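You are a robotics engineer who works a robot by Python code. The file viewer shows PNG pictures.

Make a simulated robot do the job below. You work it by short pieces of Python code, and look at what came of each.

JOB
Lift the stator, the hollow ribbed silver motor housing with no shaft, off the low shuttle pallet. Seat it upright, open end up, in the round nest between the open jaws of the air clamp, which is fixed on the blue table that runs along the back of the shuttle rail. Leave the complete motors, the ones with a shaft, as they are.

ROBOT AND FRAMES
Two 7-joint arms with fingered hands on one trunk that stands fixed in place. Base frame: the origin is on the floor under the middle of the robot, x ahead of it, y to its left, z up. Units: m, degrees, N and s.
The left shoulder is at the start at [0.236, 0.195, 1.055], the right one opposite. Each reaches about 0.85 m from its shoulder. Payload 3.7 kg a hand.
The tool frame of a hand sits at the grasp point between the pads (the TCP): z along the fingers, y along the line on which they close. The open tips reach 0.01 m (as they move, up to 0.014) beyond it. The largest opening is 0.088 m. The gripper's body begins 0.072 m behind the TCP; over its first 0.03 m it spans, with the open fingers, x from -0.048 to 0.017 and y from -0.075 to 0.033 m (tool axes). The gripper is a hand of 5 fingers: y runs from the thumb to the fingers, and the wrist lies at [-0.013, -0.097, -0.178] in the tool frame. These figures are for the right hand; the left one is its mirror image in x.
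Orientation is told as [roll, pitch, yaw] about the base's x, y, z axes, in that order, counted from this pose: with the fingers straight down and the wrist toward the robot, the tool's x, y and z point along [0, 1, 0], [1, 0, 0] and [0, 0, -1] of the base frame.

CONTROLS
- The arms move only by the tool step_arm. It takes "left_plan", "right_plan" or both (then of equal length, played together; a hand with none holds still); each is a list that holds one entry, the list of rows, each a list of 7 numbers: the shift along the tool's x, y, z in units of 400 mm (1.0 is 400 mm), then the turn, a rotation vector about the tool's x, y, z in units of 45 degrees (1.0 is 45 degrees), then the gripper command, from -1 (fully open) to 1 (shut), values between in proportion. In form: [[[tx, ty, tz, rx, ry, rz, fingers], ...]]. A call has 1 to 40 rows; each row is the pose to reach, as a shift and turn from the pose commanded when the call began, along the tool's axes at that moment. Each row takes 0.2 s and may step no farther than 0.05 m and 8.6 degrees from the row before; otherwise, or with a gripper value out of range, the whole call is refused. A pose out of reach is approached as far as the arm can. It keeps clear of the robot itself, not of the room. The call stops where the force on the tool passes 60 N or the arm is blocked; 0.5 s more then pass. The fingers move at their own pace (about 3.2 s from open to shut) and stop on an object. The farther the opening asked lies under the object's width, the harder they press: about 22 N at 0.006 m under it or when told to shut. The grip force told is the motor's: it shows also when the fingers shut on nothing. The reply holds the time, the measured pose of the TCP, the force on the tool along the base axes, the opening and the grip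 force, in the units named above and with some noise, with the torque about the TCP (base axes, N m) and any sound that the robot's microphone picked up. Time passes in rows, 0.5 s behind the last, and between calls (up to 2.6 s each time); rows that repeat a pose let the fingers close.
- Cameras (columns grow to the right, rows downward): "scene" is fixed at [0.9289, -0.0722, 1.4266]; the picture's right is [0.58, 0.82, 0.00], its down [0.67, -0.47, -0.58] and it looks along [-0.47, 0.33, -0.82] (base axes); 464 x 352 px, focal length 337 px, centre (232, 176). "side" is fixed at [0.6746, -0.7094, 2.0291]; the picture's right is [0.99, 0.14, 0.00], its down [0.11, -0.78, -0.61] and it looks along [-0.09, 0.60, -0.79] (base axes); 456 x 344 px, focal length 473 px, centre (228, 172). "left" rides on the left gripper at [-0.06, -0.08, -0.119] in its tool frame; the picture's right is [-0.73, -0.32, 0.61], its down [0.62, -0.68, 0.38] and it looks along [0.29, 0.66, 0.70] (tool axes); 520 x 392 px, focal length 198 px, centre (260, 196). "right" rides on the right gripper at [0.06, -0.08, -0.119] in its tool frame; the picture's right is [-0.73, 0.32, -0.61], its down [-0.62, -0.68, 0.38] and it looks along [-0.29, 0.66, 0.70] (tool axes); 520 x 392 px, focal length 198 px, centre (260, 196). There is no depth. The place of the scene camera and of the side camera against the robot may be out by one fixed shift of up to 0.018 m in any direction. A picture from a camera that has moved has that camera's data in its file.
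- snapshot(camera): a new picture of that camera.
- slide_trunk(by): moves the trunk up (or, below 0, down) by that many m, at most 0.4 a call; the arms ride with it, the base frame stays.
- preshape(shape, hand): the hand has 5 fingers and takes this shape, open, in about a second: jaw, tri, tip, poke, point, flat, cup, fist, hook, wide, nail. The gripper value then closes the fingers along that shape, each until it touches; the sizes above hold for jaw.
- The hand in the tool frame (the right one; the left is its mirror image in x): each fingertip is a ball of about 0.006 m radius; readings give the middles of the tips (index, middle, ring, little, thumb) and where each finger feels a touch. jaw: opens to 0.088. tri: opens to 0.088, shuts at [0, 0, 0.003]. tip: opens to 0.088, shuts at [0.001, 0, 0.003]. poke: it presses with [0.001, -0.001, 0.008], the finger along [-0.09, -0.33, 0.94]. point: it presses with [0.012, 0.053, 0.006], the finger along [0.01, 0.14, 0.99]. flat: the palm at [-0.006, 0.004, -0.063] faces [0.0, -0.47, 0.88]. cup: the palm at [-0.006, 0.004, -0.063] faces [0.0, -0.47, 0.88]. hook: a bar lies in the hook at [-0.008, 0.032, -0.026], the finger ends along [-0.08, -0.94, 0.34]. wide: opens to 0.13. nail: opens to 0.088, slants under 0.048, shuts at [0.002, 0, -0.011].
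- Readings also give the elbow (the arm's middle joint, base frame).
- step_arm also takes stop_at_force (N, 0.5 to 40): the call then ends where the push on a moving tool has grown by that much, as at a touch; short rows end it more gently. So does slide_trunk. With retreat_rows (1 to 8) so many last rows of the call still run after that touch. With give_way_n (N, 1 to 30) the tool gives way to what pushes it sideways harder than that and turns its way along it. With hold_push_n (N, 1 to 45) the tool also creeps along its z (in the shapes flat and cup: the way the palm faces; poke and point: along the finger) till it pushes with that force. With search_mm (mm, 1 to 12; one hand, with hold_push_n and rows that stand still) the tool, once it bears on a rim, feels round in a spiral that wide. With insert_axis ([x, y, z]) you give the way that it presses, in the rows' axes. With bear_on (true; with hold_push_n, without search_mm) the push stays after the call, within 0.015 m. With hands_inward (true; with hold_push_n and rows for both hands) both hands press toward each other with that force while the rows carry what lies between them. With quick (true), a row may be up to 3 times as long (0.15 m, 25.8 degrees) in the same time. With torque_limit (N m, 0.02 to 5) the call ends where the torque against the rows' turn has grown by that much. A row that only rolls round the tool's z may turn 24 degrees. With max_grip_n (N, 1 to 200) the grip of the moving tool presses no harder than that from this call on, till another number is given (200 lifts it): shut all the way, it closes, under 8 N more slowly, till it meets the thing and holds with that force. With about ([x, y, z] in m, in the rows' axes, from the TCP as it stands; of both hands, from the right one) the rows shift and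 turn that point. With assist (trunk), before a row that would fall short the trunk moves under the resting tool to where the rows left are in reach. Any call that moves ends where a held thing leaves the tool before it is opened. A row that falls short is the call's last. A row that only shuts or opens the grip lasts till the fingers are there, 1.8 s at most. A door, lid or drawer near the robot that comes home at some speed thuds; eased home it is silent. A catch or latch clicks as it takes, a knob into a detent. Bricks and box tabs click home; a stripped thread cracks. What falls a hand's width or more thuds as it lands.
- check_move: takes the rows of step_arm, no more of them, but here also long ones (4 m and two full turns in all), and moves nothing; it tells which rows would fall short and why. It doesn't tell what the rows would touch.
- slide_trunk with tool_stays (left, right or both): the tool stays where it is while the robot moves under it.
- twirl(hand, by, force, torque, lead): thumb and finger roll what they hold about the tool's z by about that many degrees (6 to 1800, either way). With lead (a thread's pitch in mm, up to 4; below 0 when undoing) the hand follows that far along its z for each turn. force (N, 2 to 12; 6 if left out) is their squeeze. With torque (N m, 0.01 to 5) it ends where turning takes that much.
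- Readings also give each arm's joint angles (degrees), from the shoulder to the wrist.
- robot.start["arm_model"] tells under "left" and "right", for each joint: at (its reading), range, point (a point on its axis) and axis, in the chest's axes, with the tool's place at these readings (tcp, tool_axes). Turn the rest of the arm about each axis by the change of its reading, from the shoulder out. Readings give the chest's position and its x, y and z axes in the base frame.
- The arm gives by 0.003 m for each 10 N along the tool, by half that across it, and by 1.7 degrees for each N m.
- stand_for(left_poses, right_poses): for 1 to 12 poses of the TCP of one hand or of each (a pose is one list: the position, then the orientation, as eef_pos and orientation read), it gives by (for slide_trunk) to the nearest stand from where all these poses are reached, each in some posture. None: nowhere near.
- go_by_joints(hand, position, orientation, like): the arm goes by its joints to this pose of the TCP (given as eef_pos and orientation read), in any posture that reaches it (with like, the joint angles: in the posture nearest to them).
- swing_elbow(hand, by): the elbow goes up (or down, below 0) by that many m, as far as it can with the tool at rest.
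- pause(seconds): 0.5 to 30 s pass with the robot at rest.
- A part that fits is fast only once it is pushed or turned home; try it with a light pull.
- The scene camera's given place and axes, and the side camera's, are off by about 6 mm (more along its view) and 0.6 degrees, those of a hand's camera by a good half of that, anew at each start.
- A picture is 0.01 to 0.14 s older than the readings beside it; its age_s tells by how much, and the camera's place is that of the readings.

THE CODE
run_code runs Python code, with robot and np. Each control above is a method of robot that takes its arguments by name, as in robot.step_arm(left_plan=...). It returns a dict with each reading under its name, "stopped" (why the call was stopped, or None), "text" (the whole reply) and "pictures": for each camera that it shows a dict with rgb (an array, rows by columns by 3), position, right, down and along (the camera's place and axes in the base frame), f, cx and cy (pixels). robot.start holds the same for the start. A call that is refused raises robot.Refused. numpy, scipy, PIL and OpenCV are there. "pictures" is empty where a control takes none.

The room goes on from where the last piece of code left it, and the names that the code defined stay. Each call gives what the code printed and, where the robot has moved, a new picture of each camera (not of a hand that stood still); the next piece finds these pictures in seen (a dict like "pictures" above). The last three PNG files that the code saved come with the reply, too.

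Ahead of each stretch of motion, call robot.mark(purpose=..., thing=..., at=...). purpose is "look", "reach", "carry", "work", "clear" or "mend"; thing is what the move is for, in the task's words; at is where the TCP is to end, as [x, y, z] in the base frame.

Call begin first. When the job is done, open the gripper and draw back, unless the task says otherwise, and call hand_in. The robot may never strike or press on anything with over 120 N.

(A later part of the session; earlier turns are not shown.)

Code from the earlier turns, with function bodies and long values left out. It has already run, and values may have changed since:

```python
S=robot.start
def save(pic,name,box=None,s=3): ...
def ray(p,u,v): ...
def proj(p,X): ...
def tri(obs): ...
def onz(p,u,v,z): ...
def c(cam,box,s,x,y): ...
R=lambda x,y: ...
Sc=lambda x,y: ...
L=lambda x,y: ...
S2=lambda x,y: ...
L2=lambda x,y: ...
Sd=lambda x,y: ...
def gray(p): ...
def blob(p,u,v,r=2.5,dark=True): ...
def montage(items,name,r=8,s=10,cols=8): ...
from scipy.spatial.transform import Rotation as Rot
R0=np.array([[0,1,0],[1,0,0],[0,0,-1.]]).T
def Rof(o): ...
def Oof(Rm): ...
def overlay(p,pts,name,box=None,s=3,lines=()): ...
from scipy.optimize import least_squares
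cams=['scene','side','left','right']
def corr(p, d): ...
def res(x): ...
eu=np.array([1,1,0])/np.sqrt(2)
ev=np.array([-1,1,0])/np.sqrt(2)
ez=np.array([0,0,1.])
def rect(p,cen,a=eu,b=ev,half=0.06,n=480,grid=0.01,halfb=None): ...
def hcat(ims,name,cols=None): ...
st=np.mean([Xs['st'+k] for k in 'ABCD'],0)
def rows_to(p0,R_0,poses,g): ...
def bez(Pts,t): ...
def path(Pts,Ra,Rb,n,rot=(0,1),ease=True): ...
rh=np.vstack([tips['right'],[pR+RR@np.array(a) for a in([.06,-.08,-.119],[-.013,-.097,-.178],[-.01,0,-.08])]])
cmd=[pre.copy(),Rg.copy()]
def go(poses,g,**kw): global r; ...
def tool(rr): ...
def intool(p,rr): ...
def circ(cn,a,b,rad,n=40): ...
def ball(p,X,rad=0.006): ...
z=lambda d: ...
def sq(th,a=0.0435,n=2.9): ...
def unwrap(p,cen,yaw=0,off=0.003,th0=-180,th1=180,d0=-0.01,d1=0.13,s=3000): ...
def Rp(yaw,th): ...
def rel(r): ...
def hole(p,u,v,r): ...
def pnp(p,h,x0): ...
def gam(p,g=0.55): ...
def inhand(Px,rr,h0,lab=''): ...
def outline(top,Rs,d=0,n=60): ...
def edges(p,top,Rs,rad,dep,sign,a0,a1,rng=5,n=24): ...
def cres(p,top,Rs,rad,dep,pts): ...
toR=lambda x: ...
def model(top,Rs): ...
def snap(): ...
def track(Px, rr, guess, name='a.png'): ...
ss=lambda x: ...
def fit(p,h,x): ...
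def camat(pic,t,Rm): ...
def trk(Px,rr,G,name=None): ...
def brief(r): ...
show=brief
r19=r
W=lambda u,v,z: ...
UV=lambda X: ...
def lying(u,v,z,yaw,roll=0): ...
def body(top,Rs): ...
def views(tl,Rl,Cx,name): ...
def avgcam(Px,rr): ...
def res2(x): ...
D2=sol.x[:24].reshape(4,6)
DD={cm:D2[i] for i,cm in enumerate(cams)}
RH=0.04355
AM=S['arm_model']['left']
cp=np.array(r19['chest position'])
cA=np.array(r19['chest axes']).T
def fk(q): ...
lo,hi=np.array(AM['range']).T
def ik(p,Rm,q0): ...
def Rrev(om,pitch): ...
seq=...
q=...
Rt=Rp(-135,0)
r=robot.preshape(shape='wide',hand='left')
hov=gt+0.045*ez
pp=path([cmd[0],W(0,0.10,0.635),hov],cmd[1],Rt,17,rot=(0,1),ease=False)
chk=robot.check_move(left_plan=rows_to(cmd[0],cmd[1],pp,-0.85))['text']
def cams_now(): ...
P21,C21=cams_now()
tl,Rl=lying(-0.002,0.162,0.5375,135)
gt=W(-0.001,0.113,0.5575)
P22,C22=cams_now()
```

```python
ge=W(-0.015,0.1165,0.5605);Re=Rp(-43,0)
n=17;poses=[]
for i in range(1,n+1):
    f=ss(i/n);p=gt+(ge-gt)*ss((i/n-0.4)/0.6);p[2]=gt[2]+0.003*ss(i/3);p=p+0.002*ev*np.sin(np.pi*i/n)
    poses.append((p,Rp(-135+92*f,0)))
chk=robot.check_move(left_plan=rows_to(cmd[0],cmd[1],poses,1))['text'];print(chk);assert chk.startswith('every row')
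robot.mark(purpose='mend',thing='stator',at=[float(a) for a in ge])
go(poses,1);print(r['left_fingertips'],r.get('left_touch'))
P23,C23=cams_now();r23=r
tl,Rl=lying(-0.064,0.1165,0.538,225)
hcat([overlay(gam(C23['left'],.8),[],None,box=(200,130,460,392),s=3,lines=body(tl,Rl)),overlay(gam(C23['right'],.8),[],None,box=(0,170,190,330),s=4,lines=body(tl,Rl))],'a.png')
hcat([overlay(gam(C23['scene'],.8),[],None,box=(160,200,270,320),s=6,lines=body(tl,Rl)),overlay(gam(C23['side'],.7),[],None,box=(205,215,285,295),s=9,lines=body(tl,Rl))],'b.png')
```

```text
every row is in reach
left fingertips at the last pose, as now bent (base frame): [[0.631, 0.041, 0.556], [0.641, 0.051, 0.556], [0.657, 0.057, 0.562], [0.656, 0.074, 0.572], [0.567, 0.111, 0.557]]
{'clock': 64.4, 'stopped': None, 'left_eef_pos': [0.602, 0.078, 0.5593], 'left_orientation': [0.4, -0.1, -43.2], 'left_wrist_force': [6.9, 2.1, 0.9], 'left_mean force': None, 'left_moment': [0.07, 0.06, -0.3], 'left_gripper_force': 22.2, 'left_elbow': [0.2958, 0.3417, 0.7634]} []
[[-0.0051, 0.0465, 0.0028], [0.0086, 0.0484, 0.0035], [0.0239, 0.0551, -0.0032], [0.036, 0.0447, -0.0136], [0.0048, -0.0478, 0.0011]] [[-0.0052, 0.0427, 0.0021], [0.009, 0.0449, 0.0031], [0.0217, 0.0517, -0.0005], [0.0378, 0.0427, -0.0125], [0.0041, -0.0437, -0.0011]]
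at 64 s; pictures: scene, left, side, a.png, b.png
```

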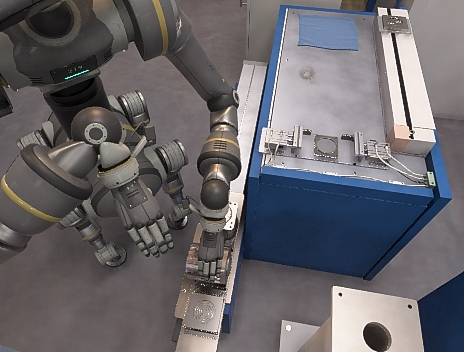

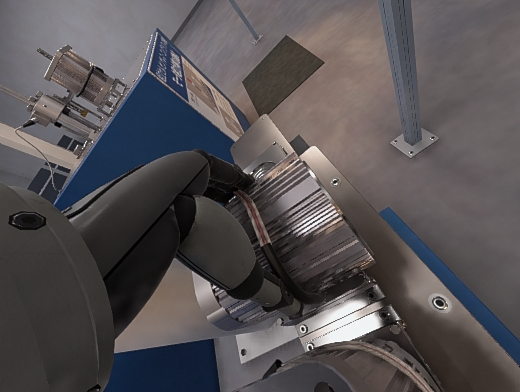

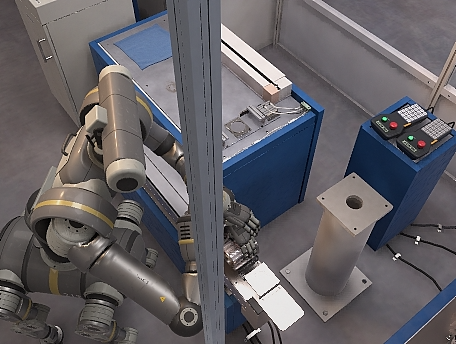

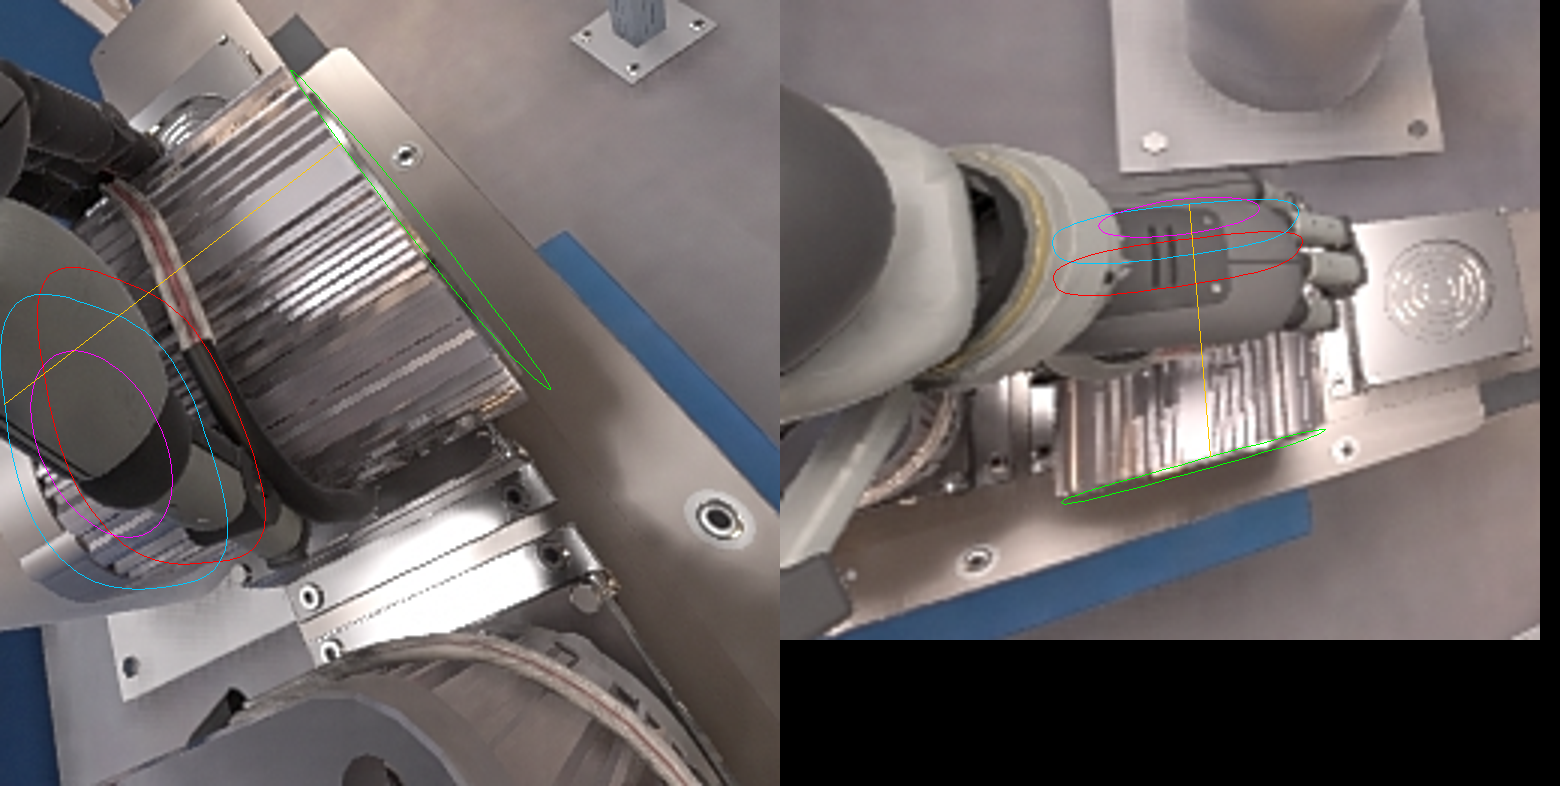

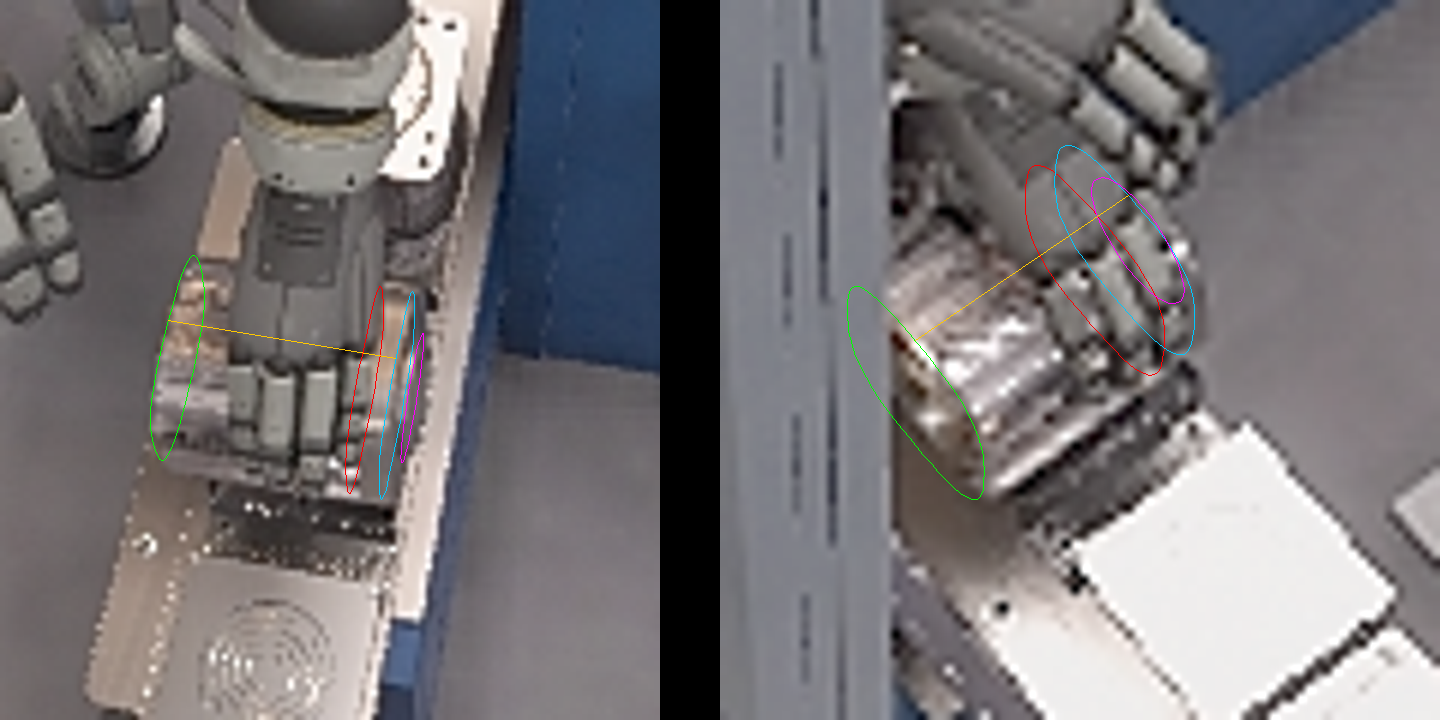

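```python
tl,Rl=lying(-0.061,0.1185,0.538,223.5)
def revpose(top,Rs,depth,th=12,rad=0.031):
    # fingers in the bore under the upper wall, thumb on top of it
    a=Rs[:,2];upv=ez-a*(a@ez);upv/=np.linalg.norm(upv)
    c_,s_=np.cos(np.radians(th)),np.sin(np.radians(th))
    y=-upv*c_-a*s_;z=upv*s_-a*c_
    return top+upv*rad-a*depth,np.stack([np.cross(y,z),y,z],1)
pi_,Ri=revpose(tl,Rl,-0.022);print(UV(pi_),np.abs(Ri-Rrev(-136.5,102)).max())
p1=W(-0.02,0.113,0.612)
pp=path([p1,W(-0.10,0.11,0.625),W(-0.125,0.118,0.575),pi_],Re,Ri,26,rot=(0,1),ease=False)
hp=np.array([[0,.05,.003],[0,-.05,0],[0,.021,.003],[0,-.021,0],[.007,.045,-.03],[.04,.02,-.03],[.048,.03,-.07],[-.02,.03,-.07],[-.06,-.08,-.119],[.013,-.097,-.178]])
def dstat(X,top,Rs):
    q=(X-top)@Rs;rr=np.hypot(q[:,0],q[:,1])-sq(np.arctan2(q[:,1],q[:,0]));zz=np.maximum(q[:,2],-0.11-q[:,2]);return np.hypot(np.clip(rr,0,None),np.clip(zz,0,None))
print([round(float(dstat(p+hp@Rm.T,tl,Rl).min()),3) for p,Rm in pp])
print([round(float(min(np.linalg.norm(rh-x,axis=1).min() for x in p+hp[-2:]@Rm.T)),3) for p,Rm in pp])
chk=robot.check_move(left_plan=rows_to(cmd[0],cmd[1],[(p1,Re)]+pp,0))['text'];print(chk);assert chk.startswith('every row')
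robot.mark(purpose='mend',thing='stator',at=[float(a) for a in pi_])
p0=tool(r)[0]
go([(p0,Re)]*2+path([p0,p0+0.035*ez,p1],Re,Re,4),-0.54)
assert not r['stopped']
r=robot.preshape(shape='tri',hand='left');show(r)
go(pp,0.30)
P24,C24=cams_now();r24=r;print(r['left_fingertips'],r['left_joint angles'])
overlay(gam(C24['left'],.7),[],'a.png',box=(190,130,460,392),s=4,lines=model(tl,Rl))
hcat([overlay(gam(C24['scene'],.8),[],None,box=(130,200,270,320),s=6,lines=body(tl,Rl)),overlay(gam(C24['right'],.8),[],None,box=(0,170,190,392),s=4,lines=body(tl,Rl))],'b.png')
```

```text
[-0.083   0.1191  0.569 ] 2.220446049250313e-16
[0.031, 0.031, 0.031, 0.03, 0.03, 0.028, 0.027, 0.025, 0.023, 0.022, 0.022, 0.023, 0.025, 0.027, 0.03, 0.033, 0.035, 0.037, 0.038, 0.037, 0.034, 0.03, 0.024, 0.019, 0.014, 0.009]
[0.18, 0.173, 0.164, 0.153, 0.14, 0.126, 0.112, 0.099, 0.089, 0.084, 0.087, 0.098, 0.114, 0.133, 0.155, 0.177, 0.199, 0.22, 0.239, 0.257, 0.272, 0.282, 0.287, 0.289, 0.29, 0.29]
every row is in reach
left fingertips at the last pose, as now bent (base frame): [[0.556, 0.043, 0.522], [0.565, 0.034, 0.521], [0.573, 0.019, 0.513], [0.572, 0.001, 0.52], [0.547, 0.021, 0.614]]
{'clock': 66.1, 'stopped': None, 'left_eef_pos': [0.5997, 0.0714, 0.6099], 'left_orientation': [0.2, -0.1, -42.9], 'left_wrist_force': [-0.2, -0.2, -0.9], 'left_mean force': None, 'left_moment': [0.02, 0.0, 0.01], 'left_gripper_force': 0.0, 'left_elbow': [0.3055, 0.3487, 0.7659]} []
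{'clock': 67.0, 'stopped': None, 'left_eef_pos': [0.5998, 0.0714, 0.6102], 'left_orientation': [0.2, -0.2, -42.9], 'left_wrist_force': [0.4, 0.4, -0.4], 'left_mean force': None, 'left_moment': [0.04, 0.01, -0.03], 'left_gripper_force': 0.0, 'left_elbow': [0.3055, 0.3487, 0.7659]} []
{'clock': 72.7, 'stopped': None, 'left_eef_pos': [0.5505, 0.0296, 0.5677], 'left_orientation': [-179.9, 78.0, 43.7], 'left_wrist_force': [-0.2, 0.2, -1.0], 'left_mean force': None, 'left_moment': [0.0, -0.02, -0.03], 'left_gripper_force': 0.0, 'left_elbow': [0.3925, 0.1645, 0.7611]} []
[[-0.0071, 0.0213, 0.0031], [0.0068, 0.0207, 0.0031], [0.0207, -0.0066, -0.0463], [0.0315, -0.0064, -0.0521], [-0.0003, -0.022, 0.0029]] [68.5, -0.4, -99.3, 69.9, -16.7, -113.8, -49.5]
at 73 s; pictures: scene, left, side, a.png, b.png
```

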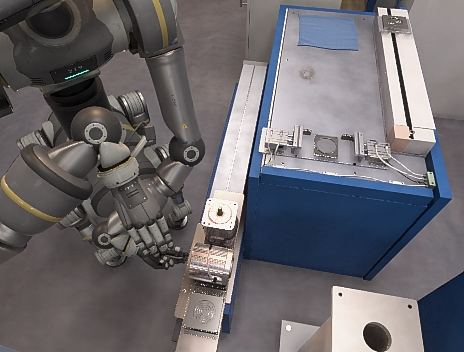

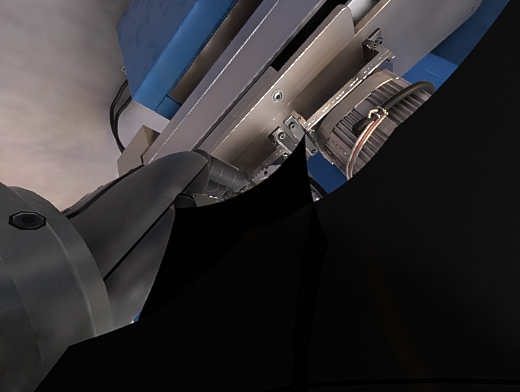

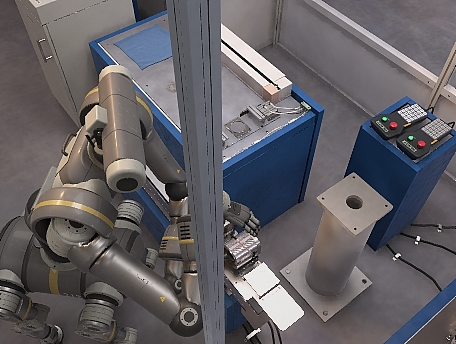

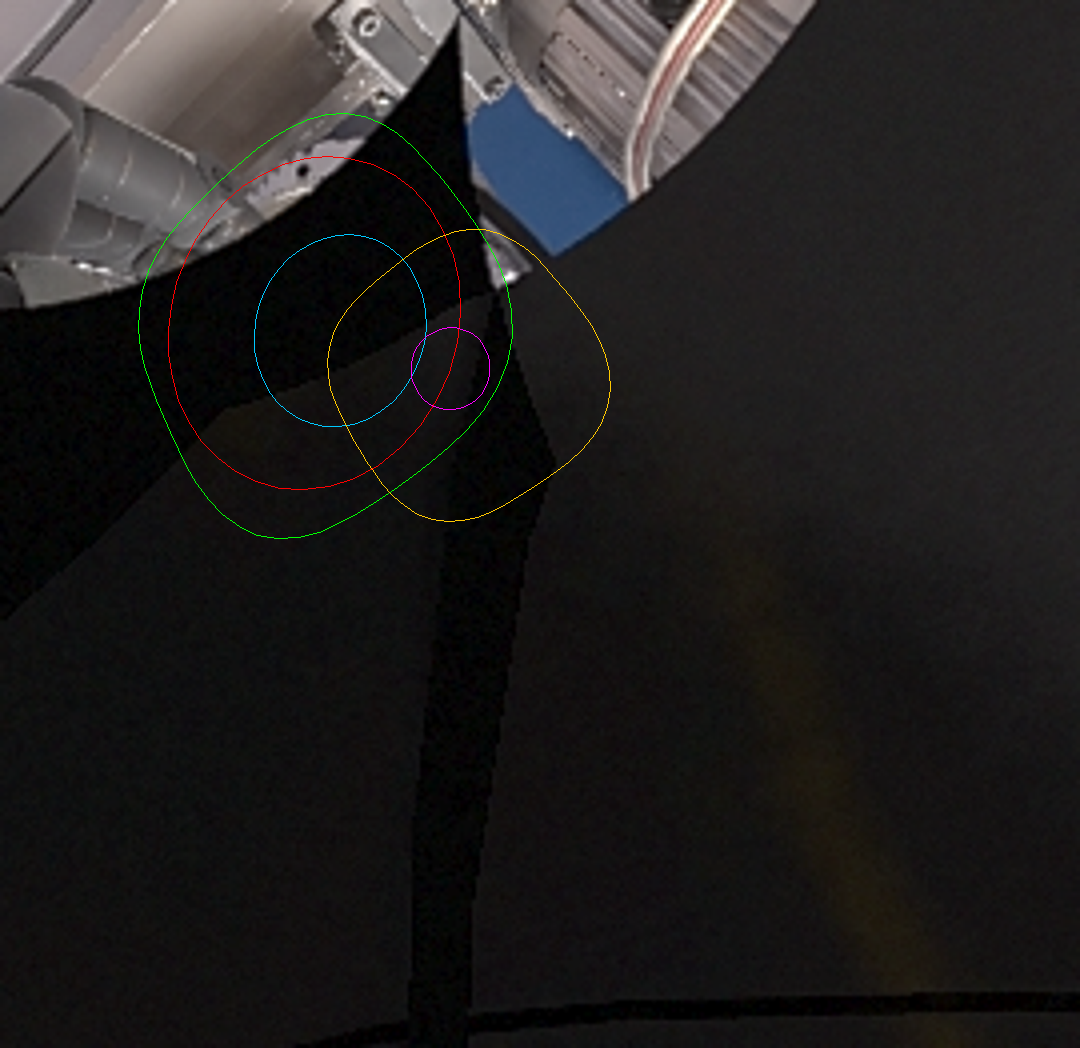

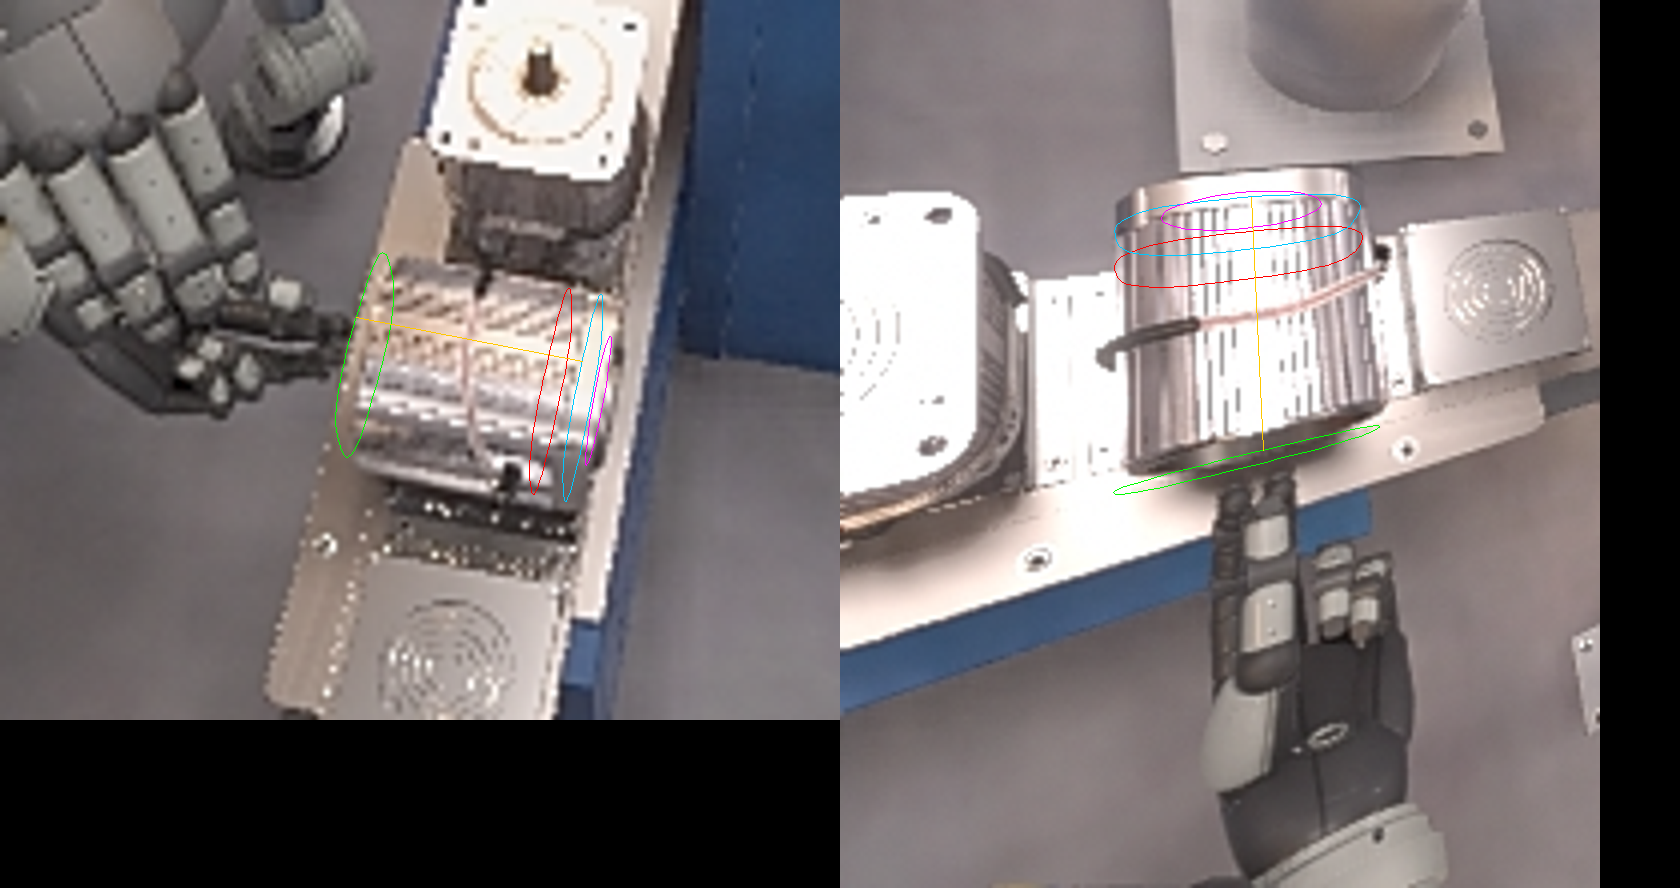

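```python
o,d=ray(C24['left'],190+303/4,130+171/4)
for u in(-0.056,-0.053,-0.05):
    X=o+d*(u-(o-st)@eu)/(d@eu);print(UV(X)-[0,0.023,-0.037])
tl,Rl=lying(-0.0535,0.117,0.540,224)
def body(top,Rs): return [outline(top,Rs),outline(top,Rs,0.089),outline(top,Rs,0.105),circ(top-0.111*Rs[:,2],Rs[:,0],Rs[:,1],.029),np.array([top-0.0435*Rs[:,1],top-0.0435*Rs[:,1]-0.105*Rs[:,2]])]
def views2(tl,Rl,Cx,name):
    t,Rm=tool(r);tp=t+np.array(r['left_fingertips'])@Rm.T
    hcat([overlay(gam(Cx['scene'],.9),tp,None,box=(175,230,245,295),s=11,lines=body(tl,Rl)),overlay(gam(Cx['right'],1.2),tp,None,box=(50,200,160,310),s=7,lines=body(tl,Rl)),overlay(gam(Cx['side'],.7),[],None,box=(215,220,275,280),s=12,lines=body(tl,Rl)),overlay(gam(Cx['left'],.7),[],None,box=(210,120,340,230),s=6,lines=model(tl,Rl)[:2])],name,2)
views2(tl,Rl,C24,'a.png')
```

```text
[-0.056   0.1137  0.5429]
[-0.053   0.1129  0.5408]
[-0.05    0.1121  0.5387]
at 73 s; pictures: a.png
```

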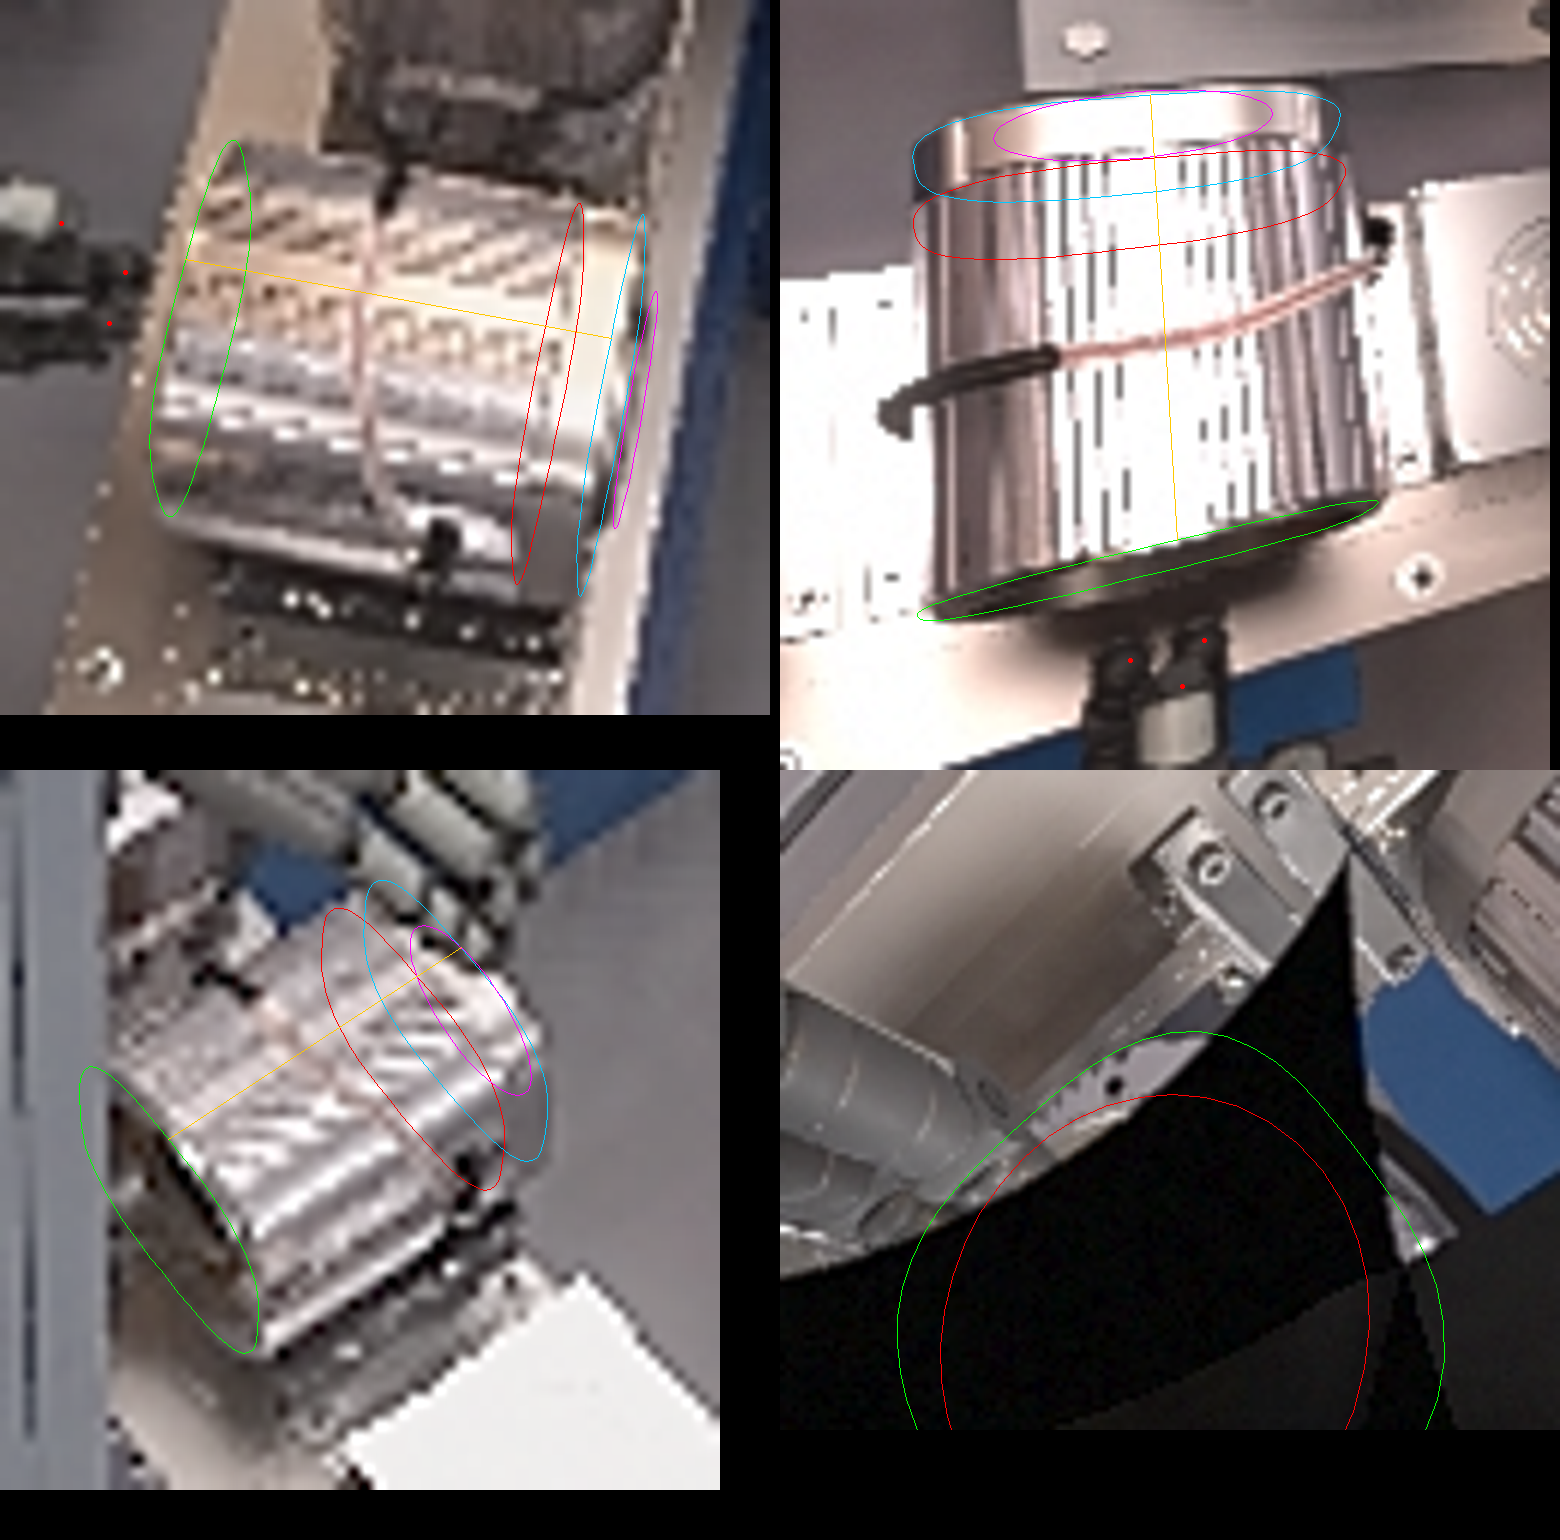

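```python
tl,Rl=lying(-0.053,0.115,0.5405,225)
pa,Ri=revpose(tl,Rl,-0.008,rad=0.0325);pb,_=revpose(tl,Rl,0.030,rad=0.0325)
pp=[(pa,Ri)]+path([pa,pb],Ri,Ri,3,ease=False)
chk=robot.check_move(left_plan=rows_to(cmd[0],cmd[1],pp,0.3))['text'];print(chk);assert chk.startswith('every row')
robot.mark(purpose='reach',thing='stator',at=[float(a) for a in pb])
go(pp,0.30,stop_at_force=4)
def instat(r,top,Rs):
    t,Rm=tool(r);f=lambda a:None if a is None else (Rs.T@(t+Rm@np.array(a,float)-top)).round(4).tolist()
    print('TCP',f([0,0,0]),'tips',[f(a) for a in r['left_fingertips']]);print('touch',[f(a) for a in r.get('left_touch') or []]);print('raw',r['left_fingertips'],r.get('left_touch'))
instat(r,tl,Rl)
if r['stopped']: cmd[0]=tool(r)[0]
else:
    go([(cmd[0],Ri)]*2,1);instat(r,tl,Rl)
P25,C25=cams_now();r25=r
views2(tl,Rl,C25,'a.png');overlay(gam(C25['left'],.7),[],'b.png',box=(190,130,460,392),s=3,lines=model(tl,Rl))
```

```text
every row is in reach
left fingertips at the last pose, as now bent (base frame): [[0.596, 0.08, 0.551], [0.606, 0.07, 0.551], [0.578, 0.023, 0.567], [0.581, 0.011, 0.567], [0.595, 0.069, 0.593]]
{'clock': 75.5, 'stopped': "stopped in row 4 (left hand): the force on the tool changed by as much as was asked; the commanded pose now lies on the row's line, as far along as the tool got", 'left_eef_pos': [0.587, 0.061, 0.5715], 'left_orientation': [179.6, 77.9, 44.5], 'left_wrist_force': [-0.6, -0.1, -0.1], 'left_mean force': None, 'left_moment': [0.0, 0.03, 0.02], 'left_gripper_force': 0.0, 'left_elbow': [0.4069, 0.1857, 0.7701]} []
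TCP [-0.0005, -0.031, -0.0188] tips [[0.0066, -0.0108, -0.0263], [-0.0073, -0.0114, -0.0261], [-0.0211, -0.0278, 0.0279], [-0.0319, -0.0264, 0.0336], [-0.0001, -0.0531, -0.017]]
touch [None, [-0.0098, 0.0196, -0.0072], None, None, None]
raw [[-0.0071, 0.0213, 0.0031], [0.0068, 0.0207, 0.0031], [0.0207, -0.0066, -0.0463], [0.0315, -0.0064, -0.0521], [-0.0003, -0.022, 0.0029]] [None, [0.0093, 0.0471, -0.0219], None, None, None]
at 76 s; pictures: scene, left, side, a.png, b.png
```

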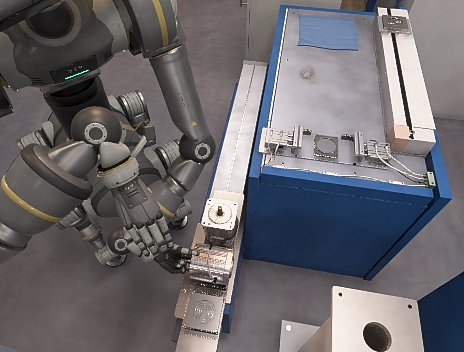

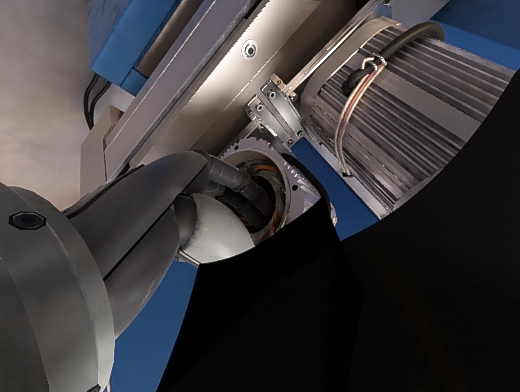

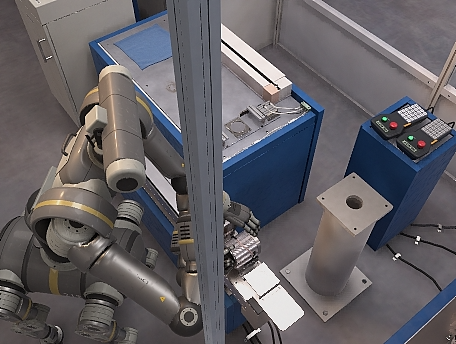

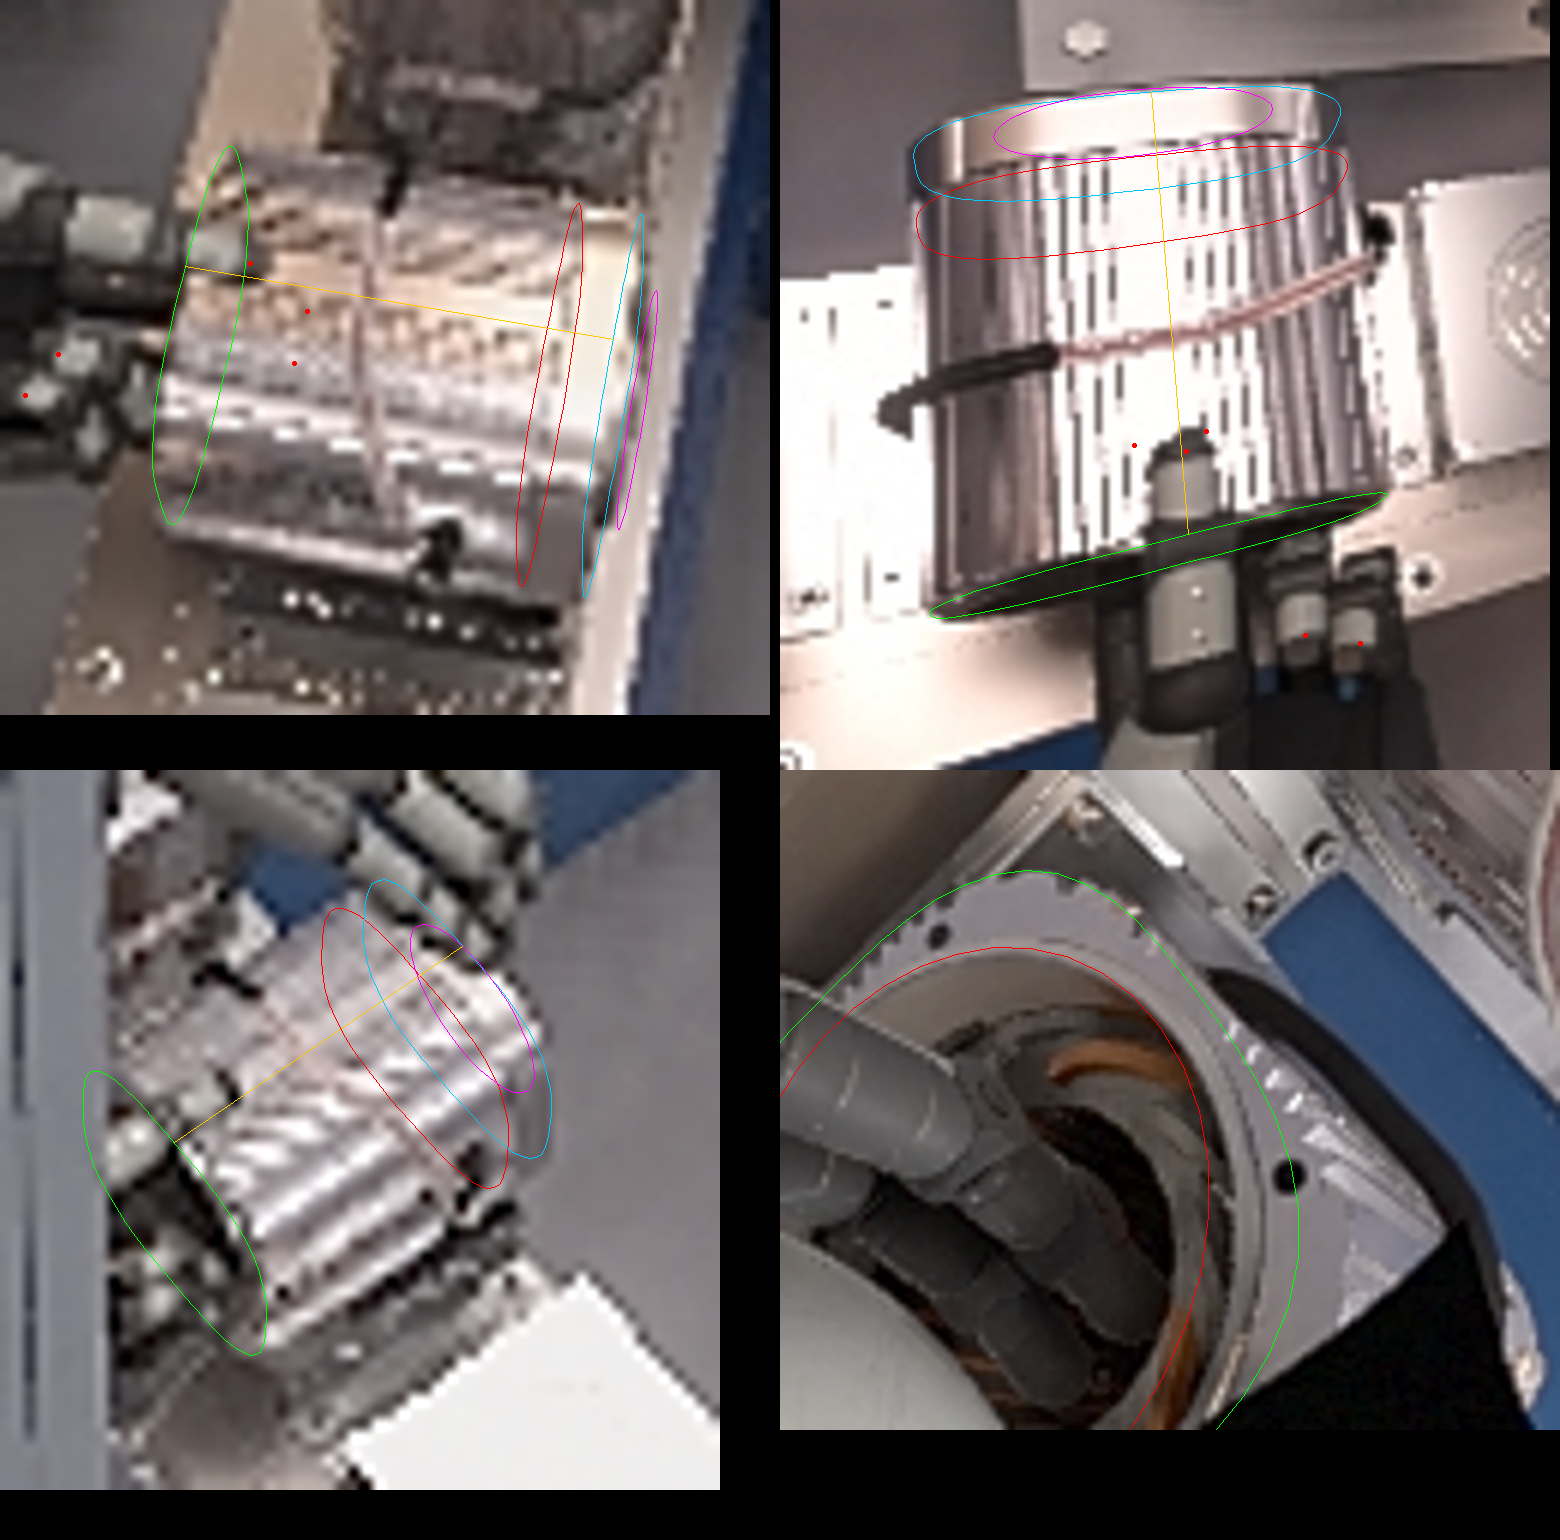

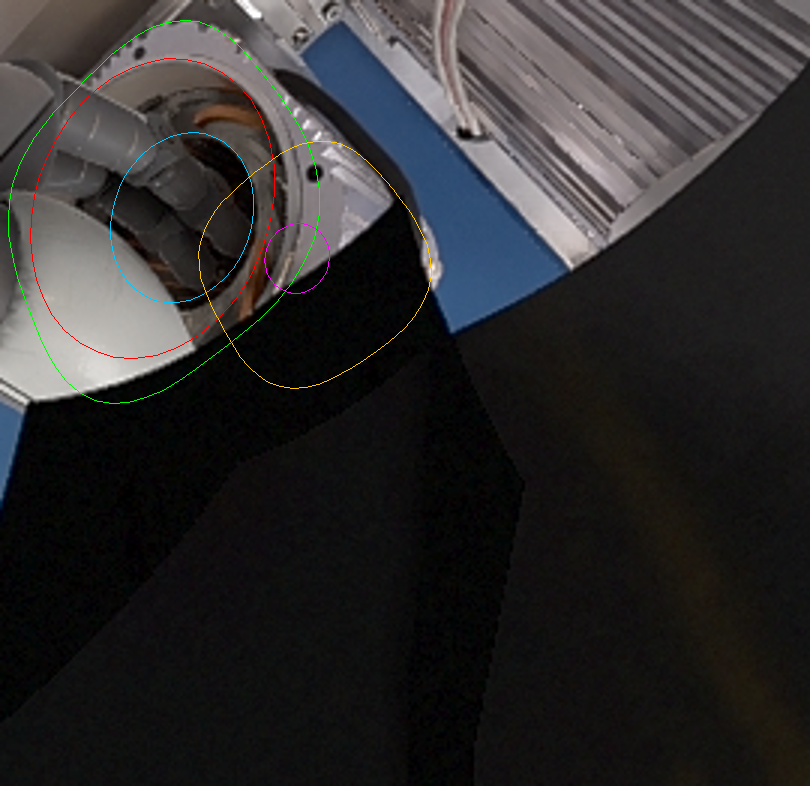

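```python
pa=revpose(tl,Rl,0.0185,rad=0.0365)[0]+0.0015*ev;pb=revpose(tl,Rl,0.030,rad=0.0365)[0]+0.0015*ev
robot.mark(purpose='reach',thing='stator',at=[float(a) for a in pb])
go([(pa,Ri),(pb,Ri)],0.30,stop_at_force=4)
instat(r,tl,Rl)
if r['stopped']: cmd[0]=tool(r)[0]
if (Rl.T@(tool(r)[0]-tl))[2]<-0.026:
    go([(cmd[0]-0.002*ez,Ri)]*3,1);instat(r,tl,Rl)
P26,C26=cams_now();r26=r
views2(tl,Rl,C26,'a.png');overlay(gam(C26['left'],.7),[],'b.png',box=(190,130,460,392),s=3,lines=model(tl,Rl))
```

```text
{'clock': 76.5, 'stopped': None, 'left_eef_pos': [0.5928, 0.0684, 0.5766], 'left_orientation': [179.1, 78.3, 44.0], 'left_wrist_force': [-2.4, -2.1, -0.2], 'left_mean force': None, 'left_moment': [-0.07, 0.09, -0.08], 'left_gripper_force': 0.0, 'left_elbow': [0.4152, 0.1931, 0.7737]} []
TCP [0.0007, -0.0361, -0.0281] tips [[0.0077, -0.0158, -0.0355], [-0.0074, -0.0163, -0.0365], [-0.02, -0.0332, 0.0186], [-0.0308, -0.0319, 0.0243], [0.001, -0.0582, -0.0265]]
touch [None, None, [-0.0239, -0.0106, -0.0105], None, None]
raw [[-0.0071, 0.0213, 0.0031], [0.008, 0.0211, 0.0042], [0.0207, -0.0066, -0.0463], [0.0315, -0.0064, -0.0521], [-0.0003, -0.022, 0.0029]] [None, None, [0.0245, 0.0215, -0.0224], None, None]
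{'clock': 77.6, 'stopped': None, 'left_eef_pos': [0.5936, 0.0685, 0.5744], 'left_orientation': [179.2, 78.3, 44.1], 'left_wrist_force': [-0.9, -2.7, -0.2], 'left_mean force': [-2.16, -2.59, 0.3], 'left_moment': [-0.11, 0.12, -0.05], 'left_gripper_force': 22.0, 'left_elbow': [0.4144, 0.1928, 0.7712]} []
TCP [0.0002, -0.0339, -0.0287] tips [[0.0075, -0.0199, -0.0345], [-0.0073, -0.0197, -0.034], [-0.0208, -0.0294, 0.0214], [-0.0296, -0.0296, 0.0255], [0.0003, -0.0491, -0.0275]]
touch [[0.0082, -0.0227, -0.0348], [-0.0092, -0.0229, -0.0366], [-0.0247, -0.0106, -0.0105], None, [-0.0001, -0.0458, -0.0277]]
raw [[-0.0074, 0.0149, 0.0028], [0.0074, 0.015, 0.0023], [0.021, -0.0057, -0.05], [0.0299, -0.0067, -0.0539], [-0.0001, -0.0151, 0.0019]] [[-0.0081, 0.0122, 0.0037], [0.0093, 0.0124, 0.0055], [0.0248, 0.0192, -0.0225], None, [0.0003, -0.0119, 0.0014]]
at 78 s; pictures: scene, left, side, a.png, b.png
```

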